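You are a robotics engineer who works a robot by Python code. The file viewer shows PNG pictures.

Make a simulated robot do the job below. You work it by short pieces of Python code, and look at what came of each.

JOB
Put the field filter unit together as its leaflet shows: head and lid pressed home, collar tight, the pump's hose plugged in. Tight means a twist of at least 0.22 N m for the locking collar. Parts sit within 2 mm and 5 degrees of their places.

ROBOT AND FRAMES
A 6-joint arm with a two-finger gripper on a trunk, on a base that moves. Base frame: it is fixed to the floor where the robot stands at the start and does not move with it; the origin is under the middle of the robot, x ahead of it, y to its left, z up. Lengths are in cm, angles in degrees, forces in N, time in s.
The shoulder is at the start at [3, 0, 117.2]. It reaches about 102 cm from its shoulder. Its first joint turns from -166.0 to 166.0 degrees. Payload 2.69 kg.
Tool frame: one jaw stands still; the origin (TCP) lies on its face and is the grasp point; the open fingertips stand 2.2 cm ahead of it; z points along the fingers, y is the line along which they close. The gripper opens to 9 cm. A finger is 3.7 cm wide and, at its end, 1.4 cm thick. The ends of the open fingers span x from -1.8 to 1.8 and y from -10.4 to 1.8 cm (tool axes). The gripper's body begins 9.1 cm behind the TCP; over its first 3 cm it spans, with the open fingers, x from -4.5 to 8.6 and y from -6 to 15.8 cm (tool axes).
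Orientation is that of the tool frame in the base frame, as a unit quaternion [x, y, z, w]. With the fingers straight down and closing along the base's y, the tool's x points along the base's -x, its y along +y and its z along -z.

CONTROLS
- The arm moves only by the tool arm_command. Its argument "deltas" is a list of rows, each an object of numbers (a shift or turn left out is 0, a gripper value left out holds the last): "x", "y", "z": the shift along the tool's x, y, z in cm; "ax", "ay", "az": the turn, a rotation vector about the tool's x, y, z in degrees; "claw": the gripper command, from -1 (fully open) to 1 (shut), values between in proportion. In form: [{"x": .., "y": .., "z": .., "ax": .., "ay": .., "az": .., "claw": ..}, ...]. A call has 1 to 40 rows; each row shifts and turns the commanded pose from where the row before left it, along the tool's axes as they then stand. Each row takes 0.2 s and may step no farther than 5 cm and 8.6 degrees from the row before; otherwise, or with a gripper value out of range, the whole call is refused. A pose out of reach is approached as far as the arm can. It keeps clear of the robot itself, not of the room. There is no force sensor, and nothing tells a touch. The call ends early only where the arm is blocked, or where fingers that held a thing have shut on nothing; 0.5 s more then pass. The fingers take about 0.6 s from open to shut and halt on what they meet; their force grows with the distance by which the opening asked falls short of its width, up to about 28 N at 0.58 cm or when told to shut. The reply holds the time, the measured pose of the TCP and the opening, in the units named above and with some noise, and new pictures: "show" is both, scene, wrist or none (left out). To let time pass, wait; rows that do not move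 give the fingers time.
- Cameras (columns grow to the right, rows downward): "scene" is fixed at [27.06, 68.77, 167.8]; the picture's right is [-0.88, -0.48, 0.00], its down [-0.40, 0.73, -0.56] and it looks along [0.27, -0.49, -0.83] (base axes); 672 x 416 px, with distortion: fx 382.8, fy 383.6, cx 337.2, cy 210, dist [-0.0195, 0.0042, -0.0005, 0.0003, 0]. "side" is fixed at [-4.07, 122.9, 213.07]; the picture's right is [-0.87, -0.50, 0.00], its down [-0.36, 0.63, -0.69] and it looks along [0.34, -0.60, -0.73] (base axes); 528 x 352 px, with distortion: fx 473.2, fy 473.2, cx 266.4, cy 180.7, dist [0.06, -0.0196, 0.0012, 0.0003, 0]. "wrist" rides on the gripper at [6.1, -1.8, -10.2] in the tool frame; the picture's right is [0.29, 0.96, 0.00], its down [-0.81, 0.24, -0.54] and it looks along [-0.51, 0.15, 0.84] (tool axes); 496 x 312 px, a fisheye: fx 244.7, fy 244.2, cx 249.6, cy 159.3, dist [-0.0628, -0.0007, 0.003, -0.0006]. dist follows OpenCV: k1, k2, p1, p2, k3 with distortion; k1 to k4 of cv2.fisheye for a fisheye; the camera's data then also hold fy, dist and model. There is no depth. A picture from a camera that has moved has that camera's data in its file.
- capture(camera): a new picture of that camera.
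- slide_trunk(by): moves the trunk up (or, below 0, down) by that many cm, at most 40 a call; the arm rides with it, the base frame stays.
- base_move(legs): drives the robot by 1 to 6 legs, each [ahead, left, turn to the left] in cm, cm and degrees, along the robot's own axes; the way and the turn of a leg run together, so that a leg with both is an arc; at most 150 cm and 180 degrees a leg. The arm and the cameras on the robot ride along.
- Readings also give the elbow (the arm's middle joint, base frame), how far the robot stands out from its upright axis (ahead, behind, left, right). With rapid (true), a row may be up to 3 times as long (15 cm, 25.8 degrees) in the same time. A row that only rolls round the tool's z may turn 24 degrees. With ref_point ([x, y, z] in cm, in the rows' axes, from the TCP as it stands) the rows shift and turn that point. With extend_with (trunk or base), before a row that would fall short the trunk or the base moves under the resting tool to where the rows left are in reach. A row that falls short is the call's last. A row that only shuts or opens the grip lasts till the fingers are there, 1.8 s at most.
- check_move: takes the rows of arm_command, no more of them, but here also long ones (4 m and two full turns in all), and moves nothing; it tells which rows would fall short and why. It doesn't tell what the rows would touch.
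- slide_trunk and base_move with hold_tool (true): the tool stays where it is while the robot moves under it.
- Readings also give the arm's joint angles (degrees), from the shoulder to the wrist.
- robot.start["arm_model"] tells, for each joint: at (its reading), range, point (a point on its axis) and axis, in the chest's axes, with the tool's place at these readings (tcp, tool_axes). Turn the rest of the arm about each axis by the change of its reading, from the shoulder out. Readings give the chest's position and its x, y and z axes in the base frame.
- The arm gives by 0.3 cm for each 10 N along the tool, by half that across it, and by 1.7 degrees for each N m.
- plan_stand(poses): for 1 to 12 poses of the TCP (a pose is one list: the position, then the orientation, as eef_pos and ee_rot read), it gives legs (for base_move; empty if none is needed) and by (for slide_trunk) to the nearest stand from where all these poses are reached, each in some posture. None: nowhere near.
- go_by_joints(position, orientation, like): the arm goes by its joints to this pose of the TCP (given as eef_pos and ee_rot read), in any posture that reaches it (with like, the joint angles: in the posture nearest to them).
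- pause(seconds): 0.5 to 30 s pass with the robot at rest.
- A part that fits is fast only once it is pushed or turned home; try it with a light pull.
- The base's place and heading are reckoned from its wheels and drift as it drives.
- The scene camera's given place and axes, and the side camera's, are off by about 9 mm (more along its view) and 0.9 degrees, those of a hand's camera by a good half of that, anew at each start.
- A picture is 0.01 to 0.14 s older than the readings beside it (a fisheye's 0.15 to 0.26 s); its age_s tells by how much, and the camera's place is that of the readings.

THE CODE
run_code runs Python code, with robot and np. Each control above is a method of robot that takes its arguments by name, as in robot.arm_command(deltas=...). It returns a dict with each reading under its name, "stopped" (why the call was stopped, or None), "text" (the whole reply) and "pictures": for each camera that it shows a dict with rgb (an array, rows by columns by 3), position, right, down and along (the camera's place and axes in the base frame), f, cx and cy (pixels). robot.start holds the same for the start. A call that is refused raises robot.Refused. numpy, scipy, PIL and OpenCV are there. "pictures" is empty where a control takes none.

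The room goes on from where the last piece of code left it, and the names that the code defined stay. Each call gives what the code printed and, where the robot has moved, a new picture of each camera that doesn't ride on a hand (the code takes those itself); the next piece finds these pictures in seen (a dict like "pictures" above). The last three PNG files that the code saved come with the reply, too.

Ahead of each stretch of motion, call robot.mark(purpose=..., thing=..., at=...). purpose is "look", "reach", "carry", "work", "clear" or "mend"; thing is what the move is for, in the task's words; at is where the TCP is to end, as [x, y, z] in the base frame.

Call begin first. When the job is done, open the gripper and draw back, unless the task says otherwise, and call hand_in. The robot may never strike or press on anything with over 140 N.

Request:
begin()

```text
The code runs in /workdir/runs/start0.
time_s: 0.0
eef_pos: [60.58, -9.74, 111.85]
ee_rot: [0.0, 1.0, 0.0, -0.001]
opening: 8.98
joint angles: [9.6, 29.2, 0.0, 89.8, 0.0, 60.9, -9.6]
elbow: [25.88, -4.0, 150.95]
trunk travel left (down, up): [-24.0, 30.0]
robot x, y, heading: [0.02, -0.18, -0.2]
stands out: [65.9, 27.0, 27.0, 27.0]
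chest position: [0.39, 0.1, 117.04]
chest axes: [[1.0, 0.0, -0.0032], [0.0, 1.0, 0.0005], [0.0032, -0.0005, 1.0]]
at 0 s; pictures: scene, side
```

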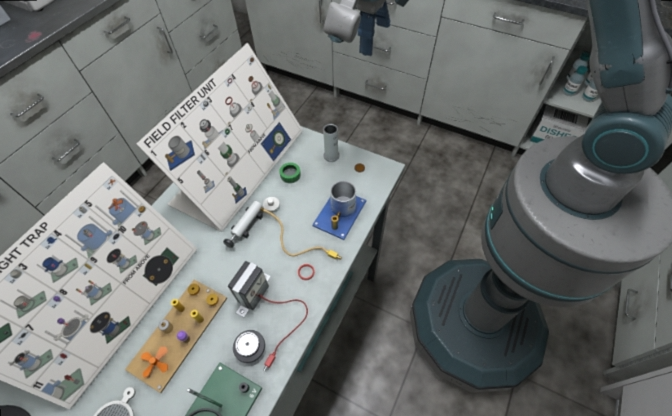

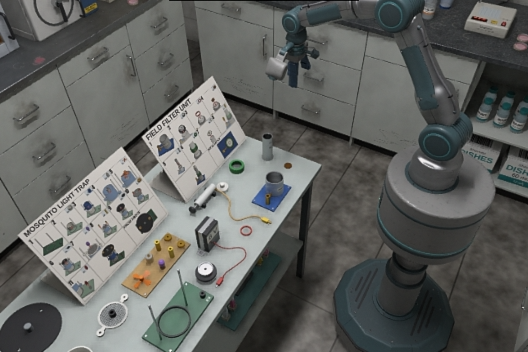

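```python
from PIL import Image
import cv2, json
print(robot.start.keys())
print(robot.start['arm_model'])
print(robot.start['text'])
P={}
for c in ['scene','side','wrist']:
    r=robot.capture(camera=c)
    p=r['pictures'][c]; P[c]=p
    print(c,{k:v for k,v in p.items() if k!='rgb'})
def save(a,name,scale=1,box=None):
    im=Image.fromarray(np.asarray(a).astype(np.uint8))
    if box: im=im.crop(box)
    if scale!=1: im=im.resize((int(im.width*scale),int(im.height*scale)),Image.LANCZOS)
    im.save(name)
save(P['wrist']['rgb'],'w.png',2.5)
save(P['scene']['rgb'],'s1.png',6,(130,35,320,235))
save(P['scene']['rgb'],'s2.png',5,(200,110,420,320))
```

```text
dict_keys(['stopped', 'text', 'time_s', 'eef_pos', 'ee_rot', 'opening', 'joint angles', 'elbow', 'trunk travel left (down, up)', 'robot x, y, heading', 'stands out', 'chest position', 'chest axes', 'pictures', 'arm_model'])
{'at': [9.59, 29.18, 0.0, 89.83, 0.02, 60.87, -9.6], 'range': [[-164.0, 164.0], [-84.0, 118.0], [0.0, 0.0], [2.0, 147.0], [-164.0, 164.0], [-115.0, 115.0], [-172.0, 172.0]], 'point': [[2.68, 0.05, -17.24], [2.62, 0.06, 0.08], [8.44, -0.93, 10.72], [25.42, -3.8, 33.64], [37.65, -5.86, 31.33], [59.64, -9.58, 19.05], [59.68, -9.58, 12.05]], 'axis': [[0.0032, -0.0005, -1.0], [0.1666, 0.986, 0.0001], [0.0, 0.0, 0.0], [0.1666, 0.986, 0.0001], [0.8639, -0.146, -0.482], [0.1668, 0.986, 0.0003], [0.0055, -0.0006, -1.0]], 'slides': [False, False, False, False, False, False, False], 'tcp': [59.77, -9.59, -4.75], 'tool_axes': [[-1.0, -0.0001, -0.0055], [-0.0001, 1.0, -0.0006], [0.0055, -0.0006, -1.0]]}
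time_s: 0.0
eef_pos: [60.58, -9.74, 111.85]
ee_rot: [0.0, 1.0, 0.0, -0.001]
opening: 8.98
joint angles: [9.6, 29.2, 0.0, 89.8, 0.0, 60.9, -9.6]
elbow: [25.88, -4.0, 150.95]
trunk travel left (down, up): [-24.0, 30.0]
robot x, y, heading: [0.02, -0.18, -0.2]
stands out: [65.9, 27.0, 27.0, 27.0]
chest position: [0.39, 0.1, 117.04]
chest axes: [[1.0, 0.0, -0.0032], [0.0, 1.0, 0.0005], [0.0032, -0.0005, 1.0]]
scene {'position': array([ 27.06,  68.77, 167.8 ]), 'right': array([-0.8793, -0.4763,  0.    ]), 'down': array([-0.3955,  0.7301, -0.5573]), 'along': array([ 0.2654, -0.49  , -0.8303]), 'f': 382.8, 'cx': 337.2, 'cy': 210.0, 'fy': 383.6, 'dist': array([-0.0195,  0.0042, -0.0005,  0.0003,  0.    ]), 'model': 'radial', 'age_s': 0.04}
side {'position': array([ -4.07, 122.9 , 213.07]), 'right': array([-0.8673, -0.4979,  0.    ]), 'down': array([-0.3611,  0.6291, -0.6883]), 'along': array([ 0.3427, -0.597 , -0.7254]), 'f': 473.2, 'cx': 266.4, 'cy': 180.7, 'fy': 473.2, 'dist': array([ 0.06  , -0.0196,  0.0012,  0.0003,  0.    ]), 'model': 'radial', 'age_s': 0.045}
wrist {'position': array([ 54.39, -11.44, 122.32]), 'right': array([-0.2876,  0.9578,  0.0012]), 'down': array([0.8084, 0.242 , 0.5367]), 'along': array([ 0.5138,  0.1554, -0.8438]), 'f': 244.7, 'cx': 249.6, 'cy': 159.3, 'fy': 244.2, 'dist': array([-0.0628, -0.0007,  0.003 , -0.0006]), 'model': 'fisheye', 'age_s': 0.172}
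at 0 s; pictures: w.png, s1.png, s2.png
```

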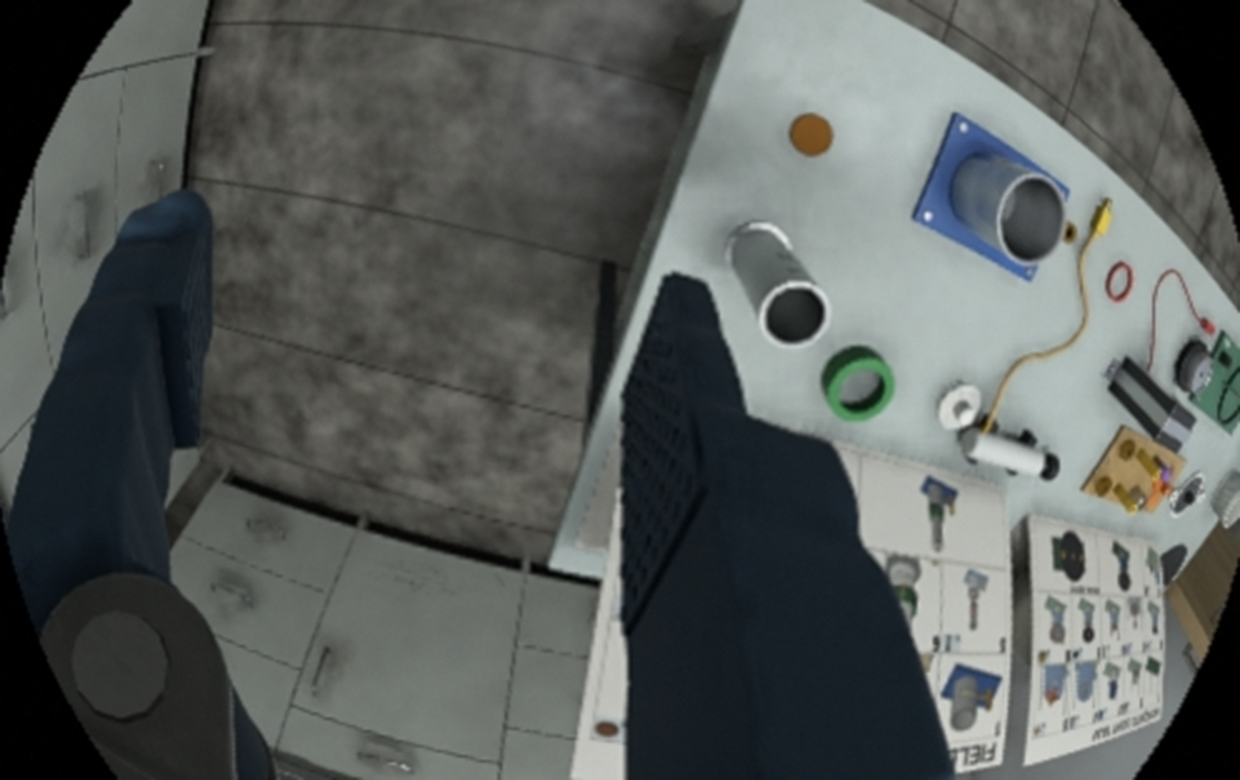

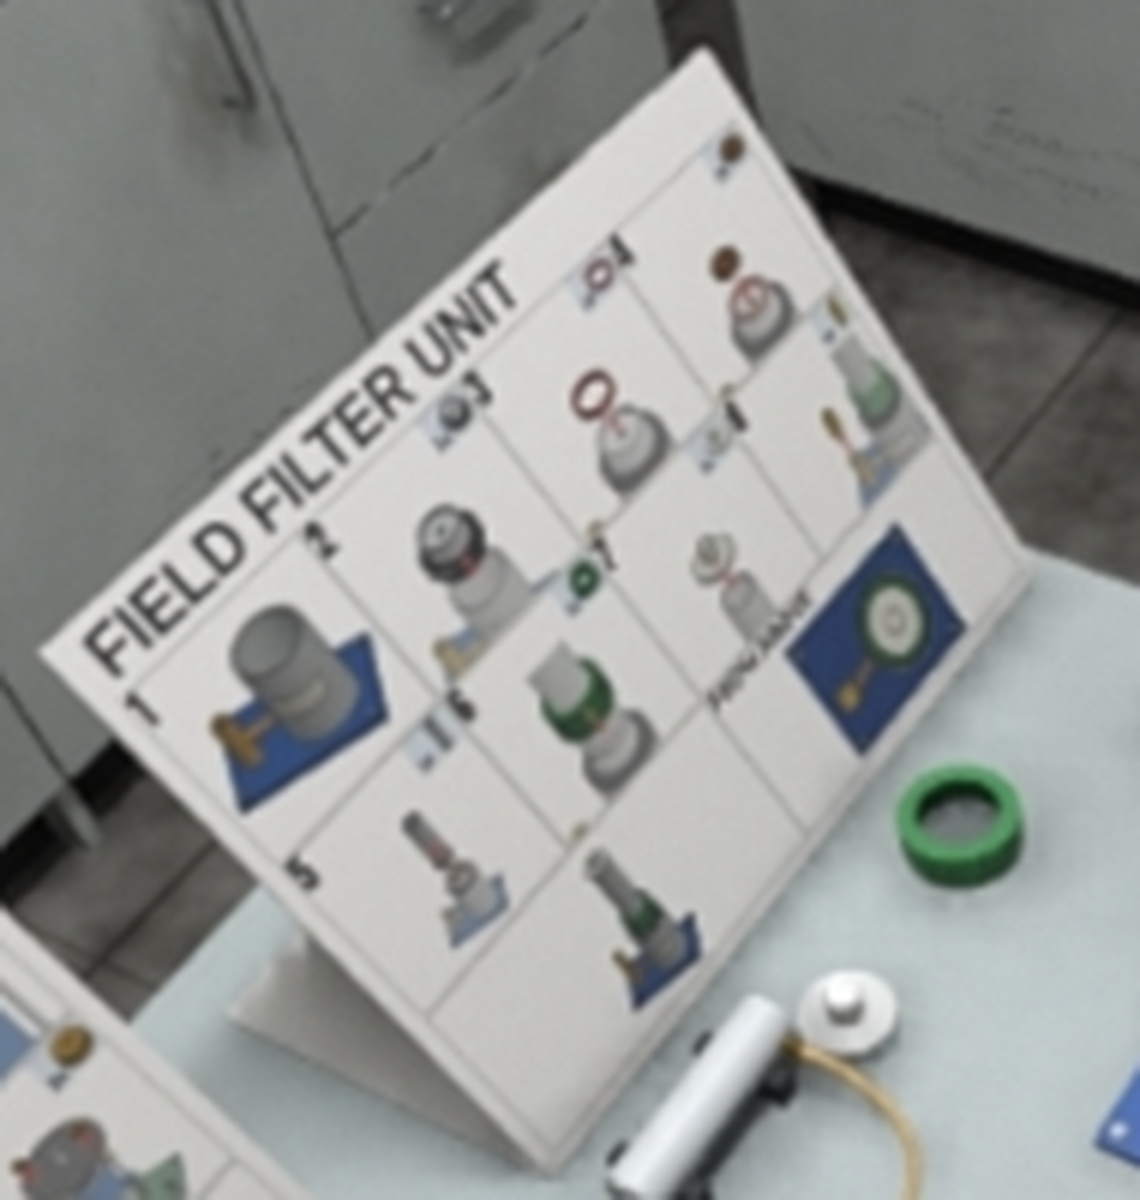

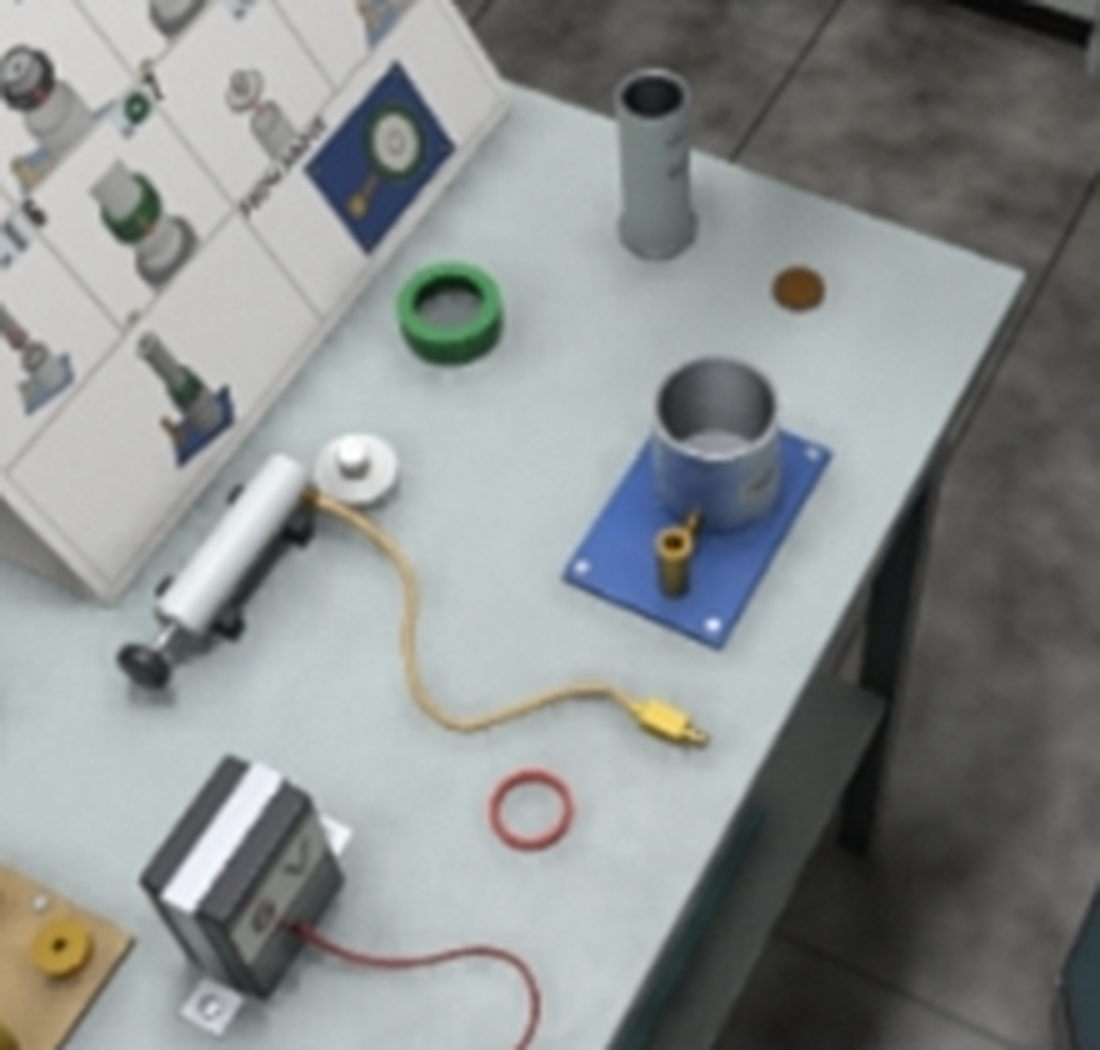

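```python
def avg(c,n=8):
    acc=None
    for i in range(n):
        p=robot.capture(camera=c)['pictures'][c]
        a=p['rgb'].astype(np.float32)
        acc=a if acc is None else acc+a
    q=dict(p); q['rgb']=acc/n
    return q
A0={c:avg(c,12) for c in ['scene','side','wrist']}
src=np.float32([[130+40/6,35+653/6],[130+703/6,35+45/6],[130+1037/6,35+570/6],[130+548/6,35+1180/6]])-0.5
dst=np.float32([[0,0],[1400,0],[1400,1100],[0,1100]])
H=cv2.getPerspectiveTransform(src,dst)
im=cv2.warpPerspective(A0['scene']['rgb'],H,(1400,1100),flags=cv2.INTER_LANCZOS4)
im=np.clip(im+1.0*(im-cv2.GaussianBlur(im,(0,0),8)),0,255)
save(im,'leaf.png')
save(A0['scene']['rgb'],'s2.png',6,(150,240,350,416))
save(A0['side']['rgb'],'s3.png',5,(130,70,340,300))
```

```text
at 0 s; pictures: leaf.png, s2.png, s3.png
```

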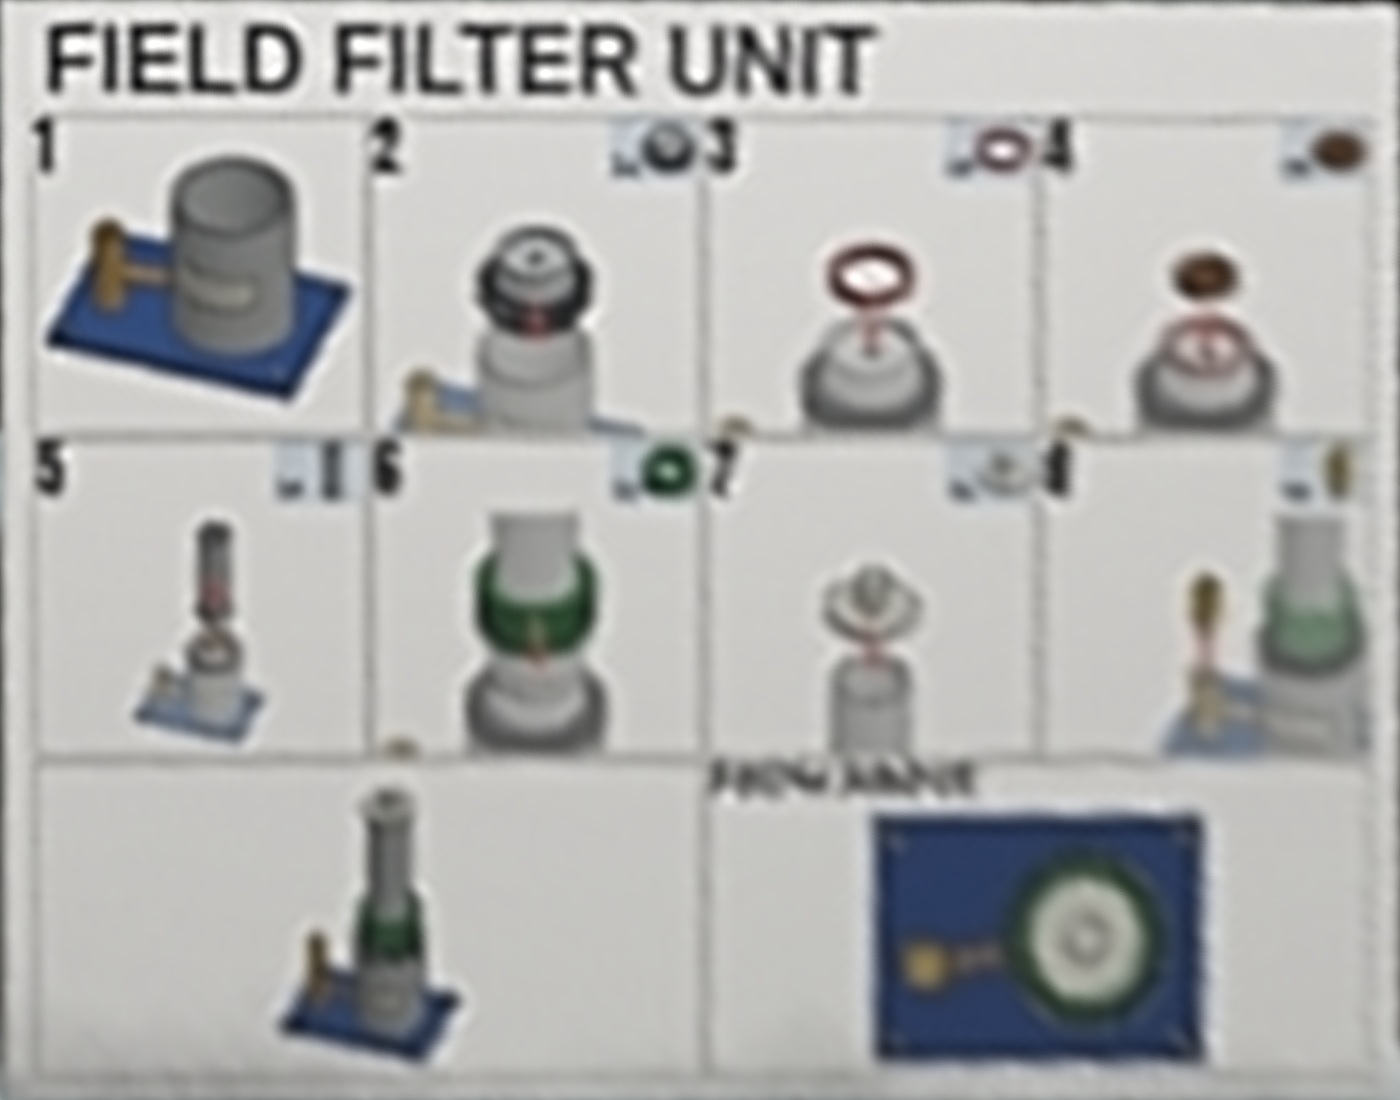

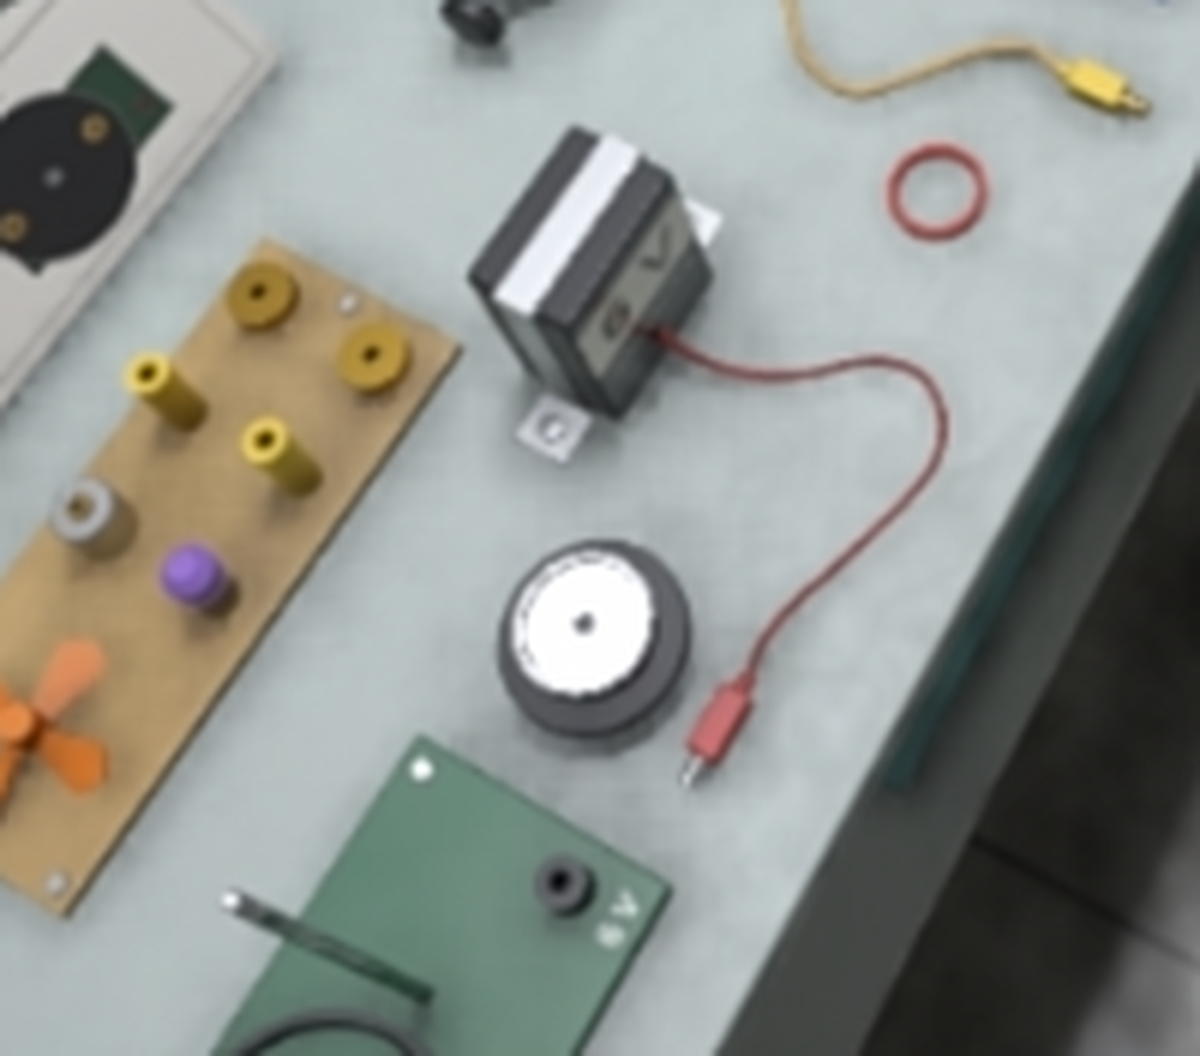

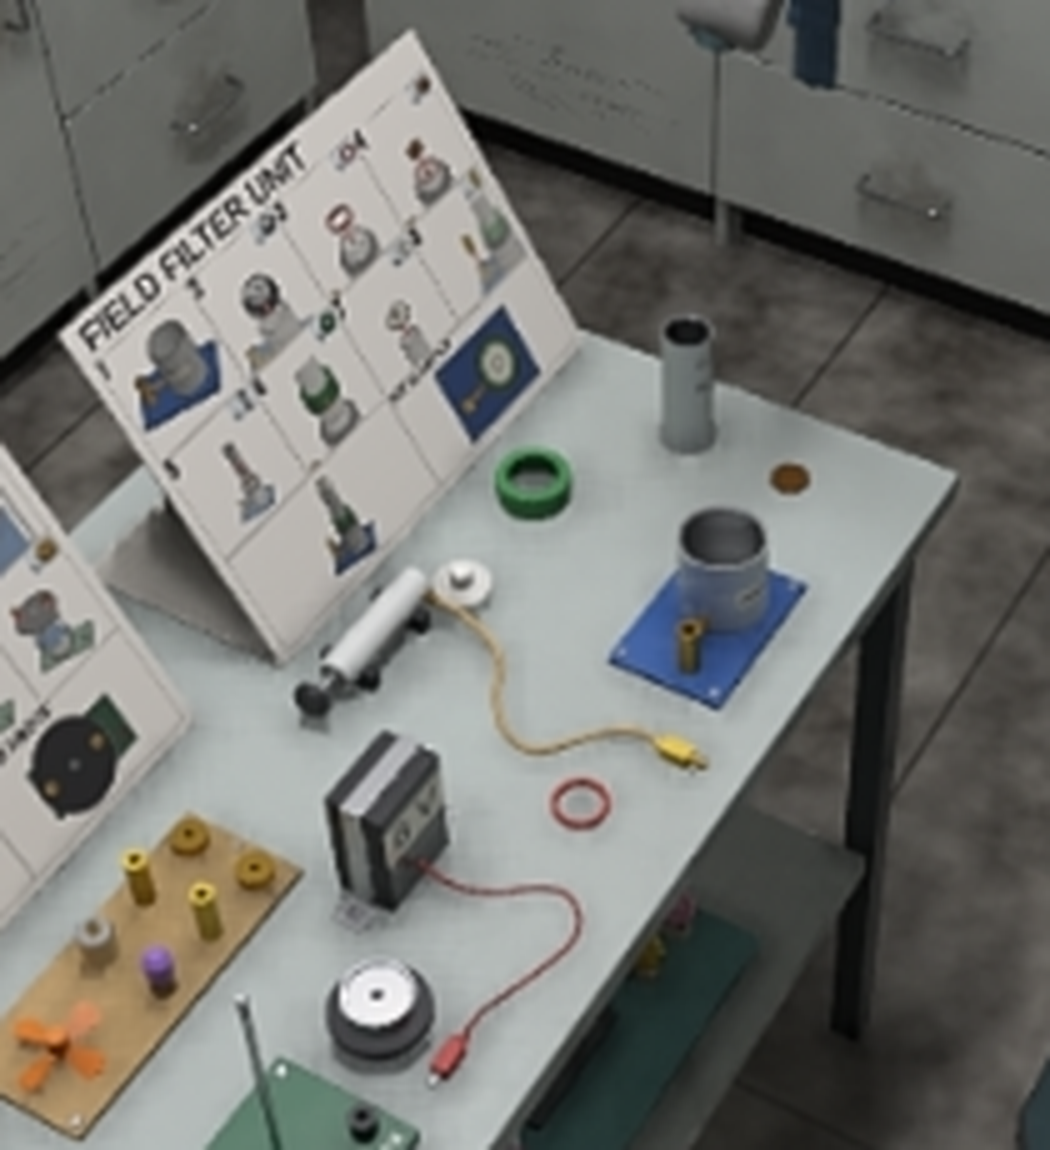

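```python
from scipy.spatial.transform import Rotation as Rot
from scipy.optimize import least_squares
np.set_printoptions(precision=3,suppress=True,linewidth=150)
def camR(p):
    R=np.stack([p['right'],p['down'],p['along']],1).astype(float)
    u,s,vt=np.linalg.svd(R); return u@vt
def projc(p,Xc):
    Xc=np.atleast_2d(Xc); d=p['dist']
    if p['model']=='fisheye':
        r=np.hypot(Xc[:,0],Xc[:,1])+1e-12; th=np.arctan2(r,Xc[:,2])
        td=th*(1+d[0]*th**2+d[1]*th**4+d[2]*th**6+d[3]*th**8)
        x=Xc[:,0]/r*td; y=Xc[:,1]/r*td
    else:
        a=Xc[:,0]/Xc[:,2]; b=Xc[:,1]/Xc[:,2]; r2=a*a+b*b
        k=1+d[0]*r2+d[1]*r2**2+d[4]*r2**3
        x=a*k+2*d[2]*a*b+d[3]*(r2+2*a*a); y=b*k+d[2]*(r2+2*b*b)+2*d[3]*a*b
    return np.stack([p['f']*x+p['cx'],p['fy']*y+p['cy']],1)
def proj(p,X):
    return projc(p,(np.atleast_2d(X)-p['position'])@camR(p))
def ray(p,uv):
    uv=np.atleast_2d(np.array(uv,float))
    K=np.array([[p['f'],0,p['cx']],[0,p['fy'],p['cy']],[0,0,1.]])
    if p['model']=='fisheye':
        x=(uv[:,0]-p['cx'])/p['f']; y=(uv[:,1]-p['cy'])/p['fy']; td=np.hypot(x,y)+1e-12; d=p['dist']; th=td.copy()
        for i in range(30): th=td/(1+d[0]*th**2+d[1]*th**4+d[2]*th**6+d[3]*th**8)
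        v=np.stack([x/td*np.sin(th),y/td*np.sin(th),np.cos(th)],1)
    else:
        n=cv2.undistortPoints(uv.reshape(-1,1,2),K,np.array(p['dist'])).reshape(-1,2)
        v=np.c_[n,np.ones(len(n))]; v/=np.linalg.norm(v,axis=1)[:,None]
    return v@camR(p).T
def onz(p,uv,z):
    v=ray(p,uv); t=(z-p['position'][2])/v[:,2]
    return np.squeeze(p['position']+v*t[:,None])
def tri(obs):
    A=np.zeros((3,3));b=np.zeros(3)
    for p,uv in obs:
        v=ray(p,uv)[0]; M=np.eye(3)-np.outer(v,v); A+=M; b+=M@p['position']
    X=np.linalg.solve(A,b)
    return X,[np.round(proj(p,X)[0]-uv,1) for p,uv in obs]
def cp(x,y,box,s): return np.array([box[0]+x/s-0.5,box[1]+y/s-0.5])
sc=lambda x,y:cp(x,y,(200,110),5); sc2=lambda x,y:cp(x,y,(150,240),6); sd=lambda x,y:cp(x,y,(130,70),5); wr=lambda x,y:cp(x,y,(0,0),2.5)
pts={'disc':(sc(798,288),sd(790,478),wr(811,134)),
'funtop':(sc(653,95),sd(686,331),wr(794,314)),
'collar':(sc(450,303),sd(533,473),wr(860,387)),
'cuptop':(sc(717,408),sd(723,540),wr(1032,218)),
'sock':(sc(675,543),sd(690,629),wr(1070,234)),
'ring':(sc(531,809),sd(581,803),wr(1119,281)),
'scr1':(sc(812,454),sd(793,583),wr(963,127)),
'lid':(sc(352,455),sd(461,572),wr(963,410)),
'plug':(sc(665,720),sd(676,750),wr(1102,220)),
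'head':(sc2(584,623),sd(377,994),wr(1201,372)),
'corner':(sc(1025,272),sd(958,477),None),
}
for k,v in pts.items():
    o=[(A0[c],u) for c,u in zip(['scene','side','wrist'],v) if u is not None]
    print(k,*tri(o))
```

```text
disc [55.484  2.133 81.39 ] [array([1.2, 2.7]), array([ 0.2, -1.6]), array([-0.5,  2.4])]
funtop [65.255  1.683 91.956] [array([1.2, 2.6]), array([ 0.3, -1.1]), array([-0.8,  3.5])]
collar [72.263 13.566 82.946] [array([0.7, 1.8]), array([ 0.3, -0.7]), array([-0.6,  1.9])]
cuptop [53.305 16.96  88.706] [array([0.5, 2.7]), array([ 0.5, -1.6]), array([-0.6,  1.7])]
sock [52.28  23.673 86.014] [array([-0.1,  2.5]), array([ 0.4, -1.6]), array([-0.5,  0.5])]
ring [52.749 37.936 81.214] [array([-0.7,  2.3]), array([ 0.8, -1.4]), array([-0.5,  0.3])]
scr1 [49.533 12.774 82.117] [array([0.6, 2.3]), array([ 0.3, -1.4]), array([-0.4,  1.4])]
lid [71.356 25.046 82.742] [array([0.5, 2. ]), array([ 0.5, -0.8]), array([-0.6,  1.6])]
plug [49.024 30.935 81.977] [array([-0.5,  2.7]), array([ 1. , -1.6]), array([-0.5,  0.8])]
head [54.566 59.335 84.115] [array([-1.8,  2.1]), array([ 1.4, -1.1]), array([-0.4,  0. ])]
corner [ 47.38  -14.69   70.725] [array([-1.3,  1.2]), array([ 1. , -0.9])]
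at 0 s; pictures: none, as the robot has not moved
```

```python
save(A0['scene']['rgb'],'a.png',9,(300,0,420,70))
save(A0['side']['rgb'],'b.png',9,(250,0,380,100))
save(A0['wrist']['rgb'],'c.png',5.5,(280,20,496,220))
```

```text
at 0 s; pictures: a.png, b.png, c.png
```

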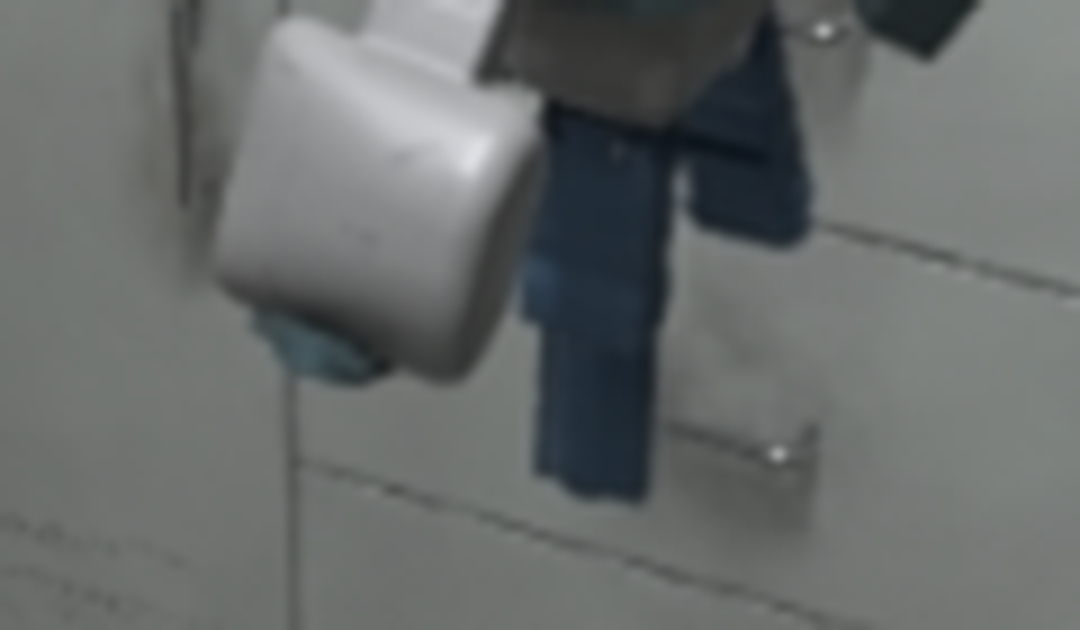

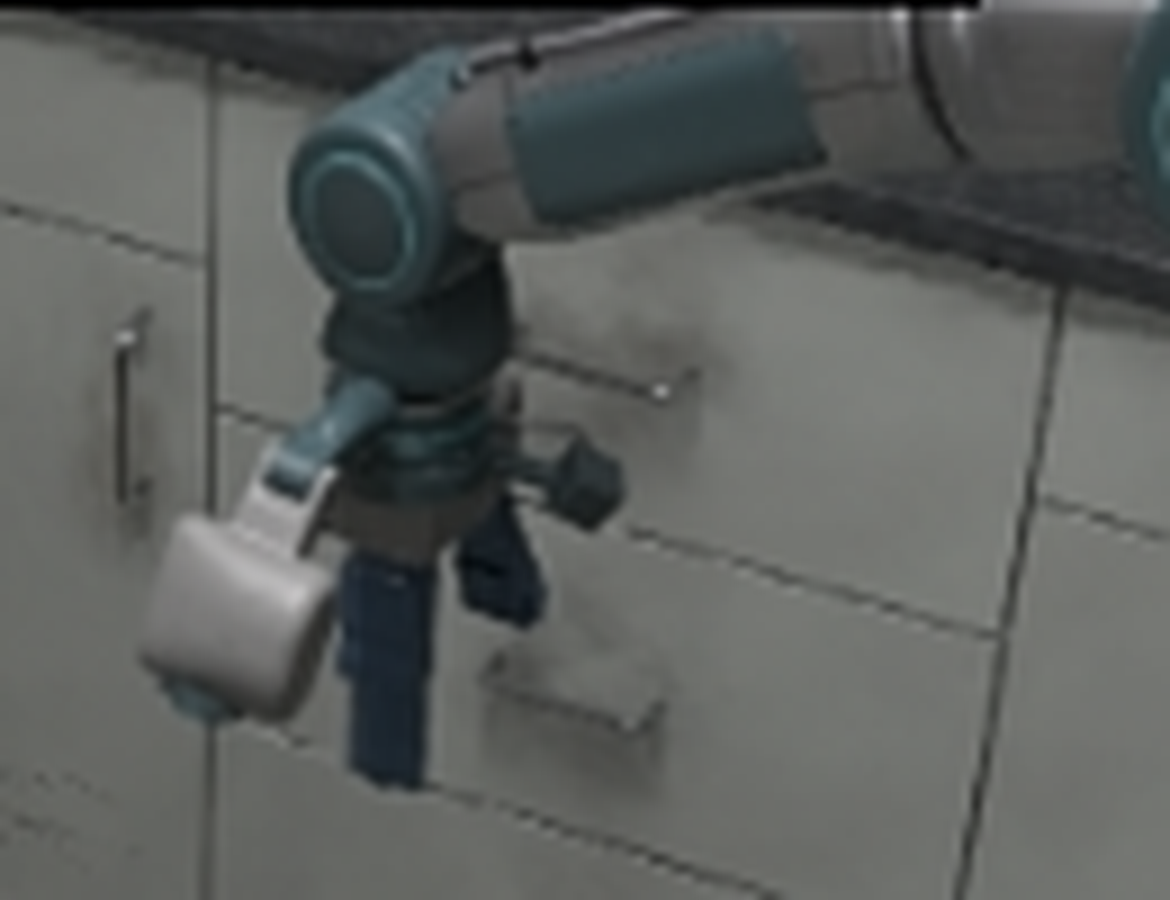

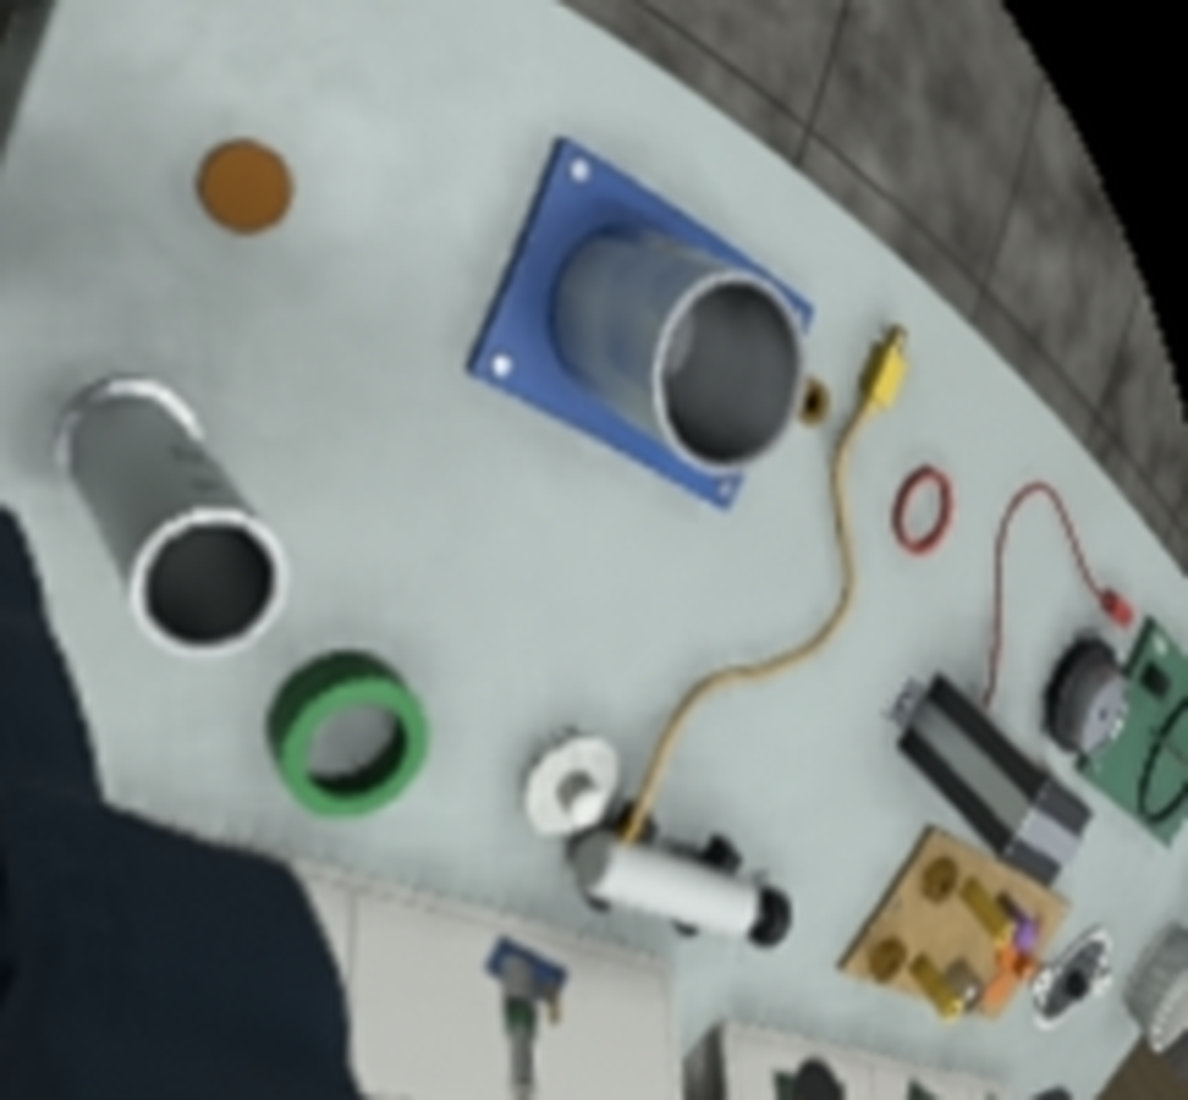

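```python
from PIL import ImageDraw
def pose(r): return np.array(r['eef_pos'],float),Rot.from_quat(r['ee_rot']).as_matrix()
def view(p,name,box=None,s=4,pts=None,lines=None,gamma=1.0,grid=0):
    a=np.asarray(p['rgb']).astype(np.float32)
    if gamma!=1: a=255*(a/255)**gamma
    im=Image.fromarray(np.clip(a,0,255).astype(np.uint8))
    if box is None: box=(0,0,im.width,im.height)
    box=tuple(int(b) for b in box)
    im=im.crop(box); im=im.resize((int(im.width*s),int(im.height*s)),Image.BICUBIC)
    d=ImageDraw.Draw(im)
    f=lambda u:((u[0]+.5-box[0])*s,(u[1]+.5-box[1])*s)
    if grid:
        for x in range((box[0]//grid+1)*grid,box[2],grid):
            X=f((x,0))[0]; d.line([(X,0),(X,8)],fill=(255,255,0)); d.text((X+2,8),str(x),fill=(255,255,0))
        for y in range((box[1]//grid+1)*grid,box[3],grid):
            Y=f((0,y))[1]; d.line([(0,Y),(8,Y)],fill=(255,255,0)); d.text((10,Y-5),str(y),fill=(255,255,0))
    cols=[(255,0,0),(0,255,0),(0,160,255),(255,255,0),(255,0,255),(0,255,255)]
    if lines is not None:
        for i,L in enumerate(lines):
            d.line([f(u) for u in proj(p,np.array(L))],fill=cols[i%6],width=1)
    if pts is not None:
        for u in pts:
            if len(u)==3: u=proj(p,np.array(u))[0]
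            x,y=f(u); d.ellipse([x-2,y-2,x+2,y+2],fill=(255,0,255))
    if name: im.save(name)
    return im
r=robot.capture(camera='wrist'); print(r.keys()); print(r['text'])
t0,R0=pose(robot.start)
def boxl(x0,x1,y0,y1,z0,z1):
    return [[[x0,y0,z1],[x1,y0,z1],[x1,y1,z1],[x0,y1,z1],[x0,y0,z1]]]+[np.linspace([x,y,z0],[x,y,z1],8) for x in(x0,x1) for y in (y0,y1)]
L=boxl(-1.8,1.8,0,1.4,-3,2.2)+boxl(-1.8,1.8,-10.4,-9,-3,2.2)
Lw=[np.array(l)@R0.T+t0 for l in L]
view(A0['wrist'],'a.png',(0,50,400,312),3.2,lines=Lw,gamma=0.5)
view(A0['scene'],'b.png',(300,0,420,70),9,lines=Lw,gamma=0.6)
view(A0['side'],'c.png',(250,20,350,100),9,lines=Lw,gamma=0.6)
```

```text
dict_keys(['stopped', 'text', 'taken', 'pictures'])
taken
at 0 s; pictures: a.png, b.png, c.png
```

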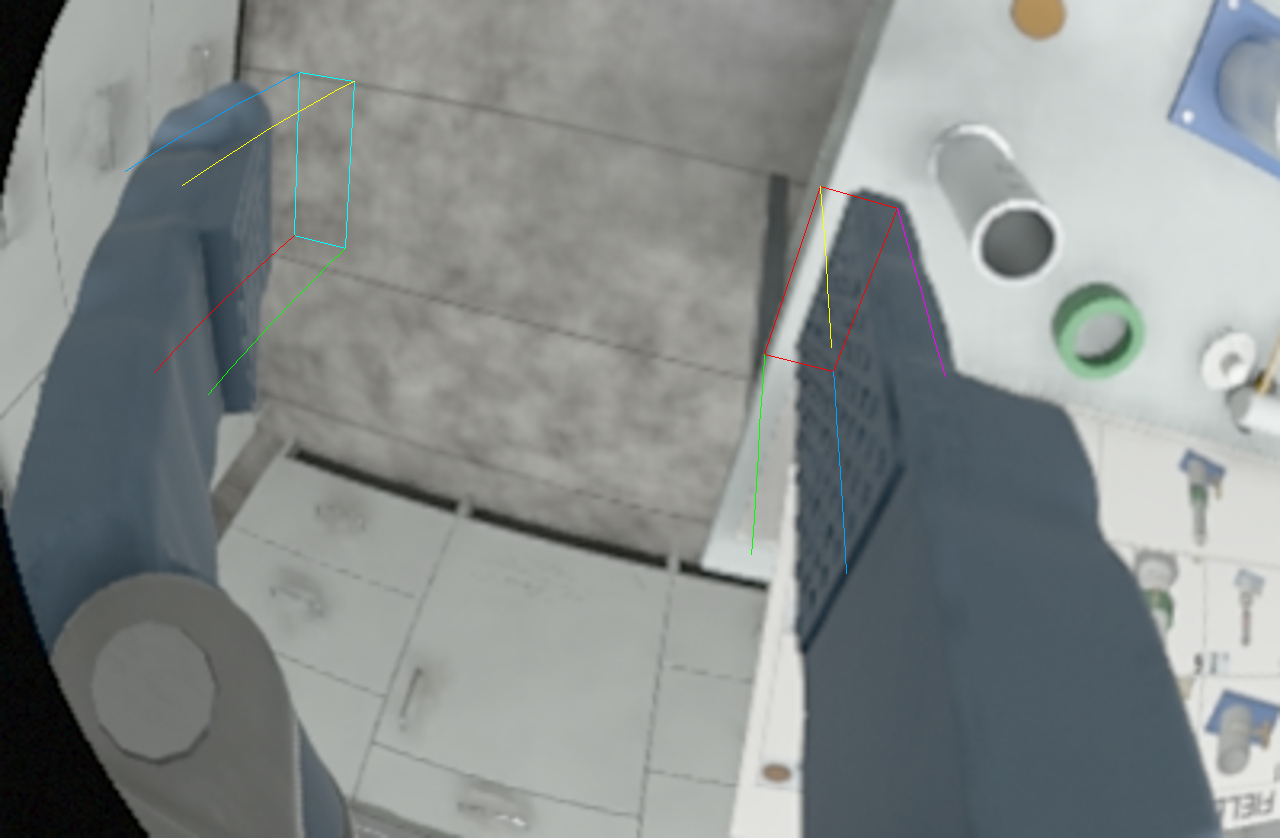

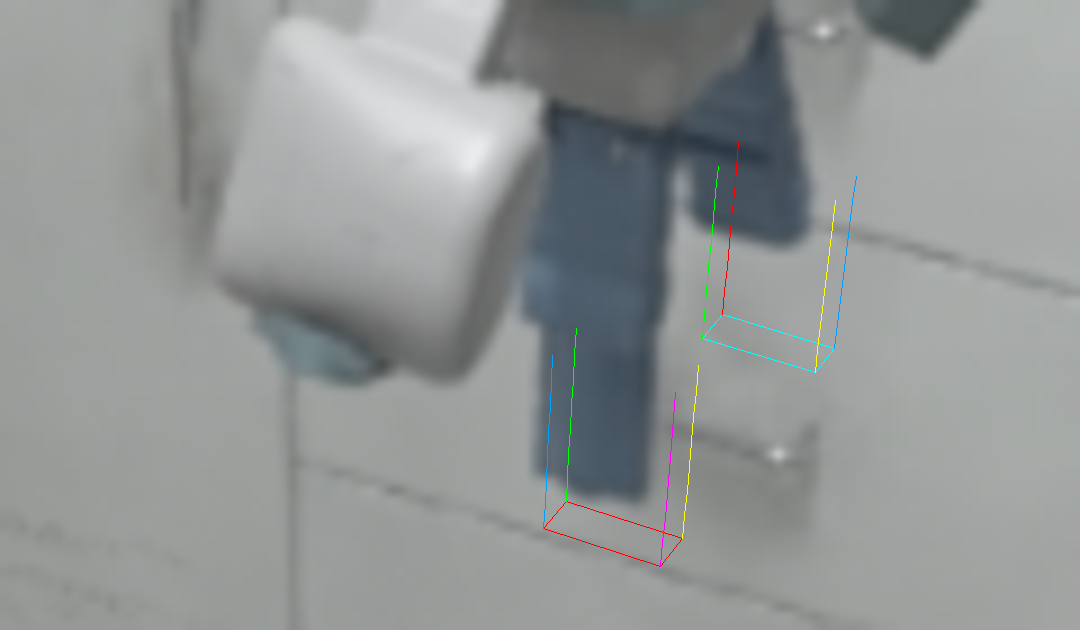

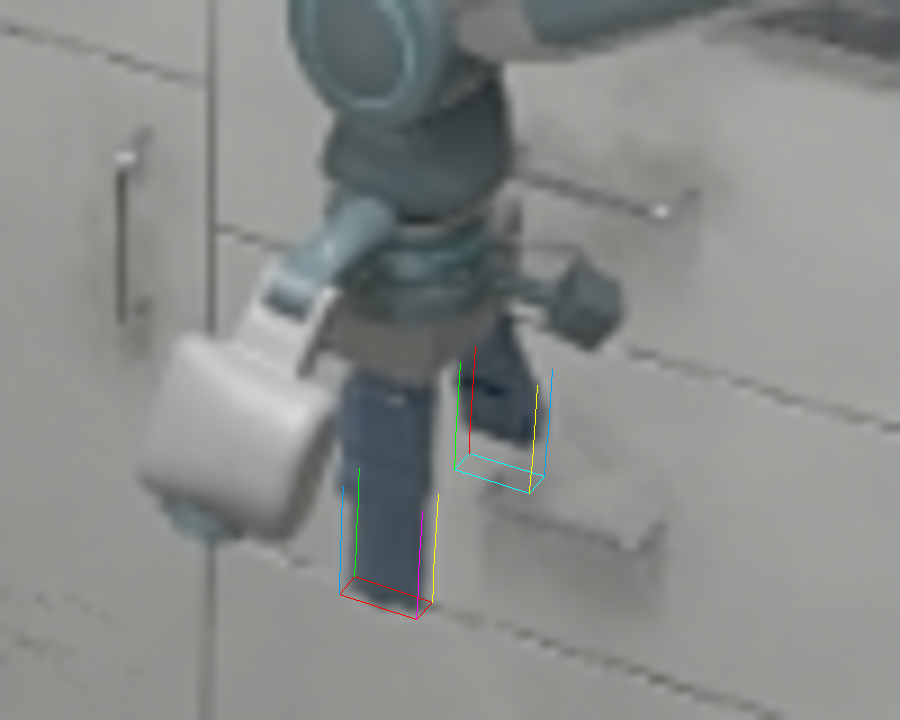

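```python
print(onz(A0['scene'],[[608,382],[600,395],[672,370],[560,416]],0), onz(A0['side'],[[487,352],[500,320]],0))
for i in range(4):
    p=robot.capture(camera='wrist')['pictures']['wrist']; print(p['position'],p['along'],p['right'])
print('rod',tri([(A0['scene'],sc2(231,900)),(A0['side'],sd(241,1001))]), onz(A0['scene'],sc2(428,996),81.6))
print('batt',tri([(A0['scene'],sc2(553,325)),(A0['side'],sd(378,830))]))
print('leaf top',tri([(A0['scene'],(136.5,143.5)),(A0['side'],sd(58,335))]),onz(A0['scene'],[[221,231],[302,130]],81))
print(robot.plan_stand(poses=[[54.6,62,85,0,1,0,0],[72,16,84,0,1,0,0],[65,3,100,0,1,0,0],[53,19,112,0,1,0,0]])['text'])
pw=A0['wrist']; print((pw['position']-t0)@R0, R0.T@camR(pw))
```

```text
[[-57.117  -8.57    0.   ]
 [-54.9    -1.883   0.   ]
 [-80.329 -26.142   0.   ]
 [-42.057  13.449   0.   ]] [[-44.089  -9.26    0.   ]
 [-46.037 -28.494   0.   ]]
[ 54.39 -11.44 122.32] [ 0.514  0.155 -0.844] [-0.288  0.958  0.001]
[ 54.39 -11.44 122.32] [ 0.514  0.155 -0.844] [-0.288  0.958  0.001]
[ 54.39 -11.44 122.32] [ 0.514  0.155 -0.844] [-0.288  0.958  0.001]
[ 54.39 -11.44 122.32] [ 0.514  0.155 -0.844] [-0.288  0.958  0.001]
rod (array([53.896, 71.421, 99.268]), [array([-1.3, -0.4]), array([0.7, 0.3])]) [52.666 71.144 81.6  ]
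batt (array([60.833, 50.801, 86.872]), [array([0.5, 0.2]), array([-0.4, -0.1])])
leaf top (array([ 93.66 ,  38.237, 106.437]), [array([0.3, 0.6]), array([-0.1, -0.4])]) [[78.599 38.016 81.   ]
 [79.199 -3.992 81.   ]]
legs: [[15.0, 15.0, 0.0]]
by: 0.0
[  6.211  -1.7   -10.458] [[ 0.288 -0.807 -0.515]
 [ 0.958  0.242  0.155]
 [-0.001 -0.538  0.843]]
at 0 s; pictures: scene, side
```

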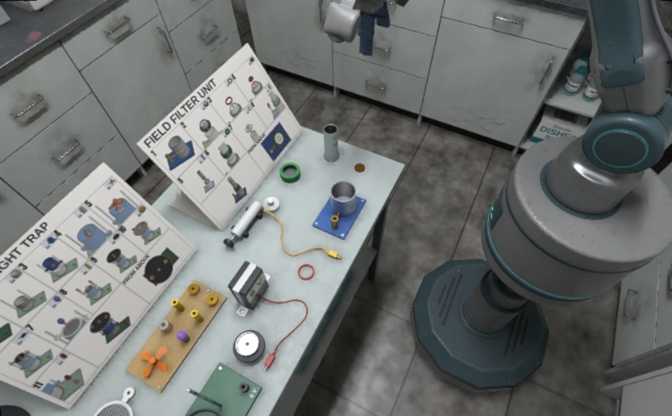

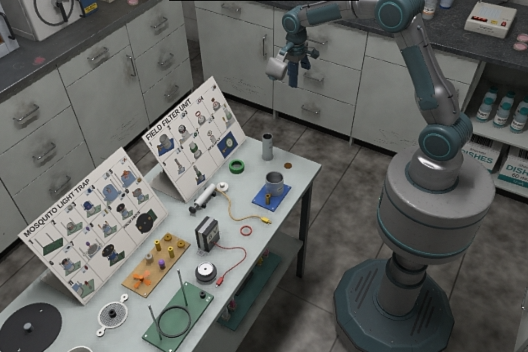

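```python
robot.mark(purpose='reach',thing='head',at=[60.5,12.3,112])
r=robot.base_move(legs=[[0,22,0]]); print(r['text'])
V={}
V[1]=avg('wrist',8)
t,R=pose(r); pw=V[1]; print(pw['position'],(pw['position']-t)@R, R.T@camR(pw))
view(V[1],'a.png',s=2.6)
```

```text
time_s: 1.8
eef_pos: [60.4, 12.1, 111.81]
ee_rot: [0.0, 1.0, 0.001, -0.001]
opening: 8.98
joint angles: [9.6, 29.2, 0.0, 89.8, 0.0, 60.9, -9.6]
elbow: [25.8, 17.83, 150.54]
trunk travel left (down, up): [-24.0, 30.0]
robot x, y, heading: [-0.06, 22.44, -0.1]
stands out: [65.9, 27.0, 27.0, 27.0]
chest position: [0.25, 21.66, 117.12]
chest axes: [[1.0, 0.0005, -0.0032], [-0.0005, 1.0, 0.0011], [0.0032, -0.0011, 1.0]]
[ 54.37  10.31 122.18] [  6.051  -1.769 -10.361] [[ 0.289 -0.809 -0.512]
 [ 0.957  0.244  0.155]
 [-0.    -0.535  0.845]]
at 2 s; pictures: scene, side, a.png
```

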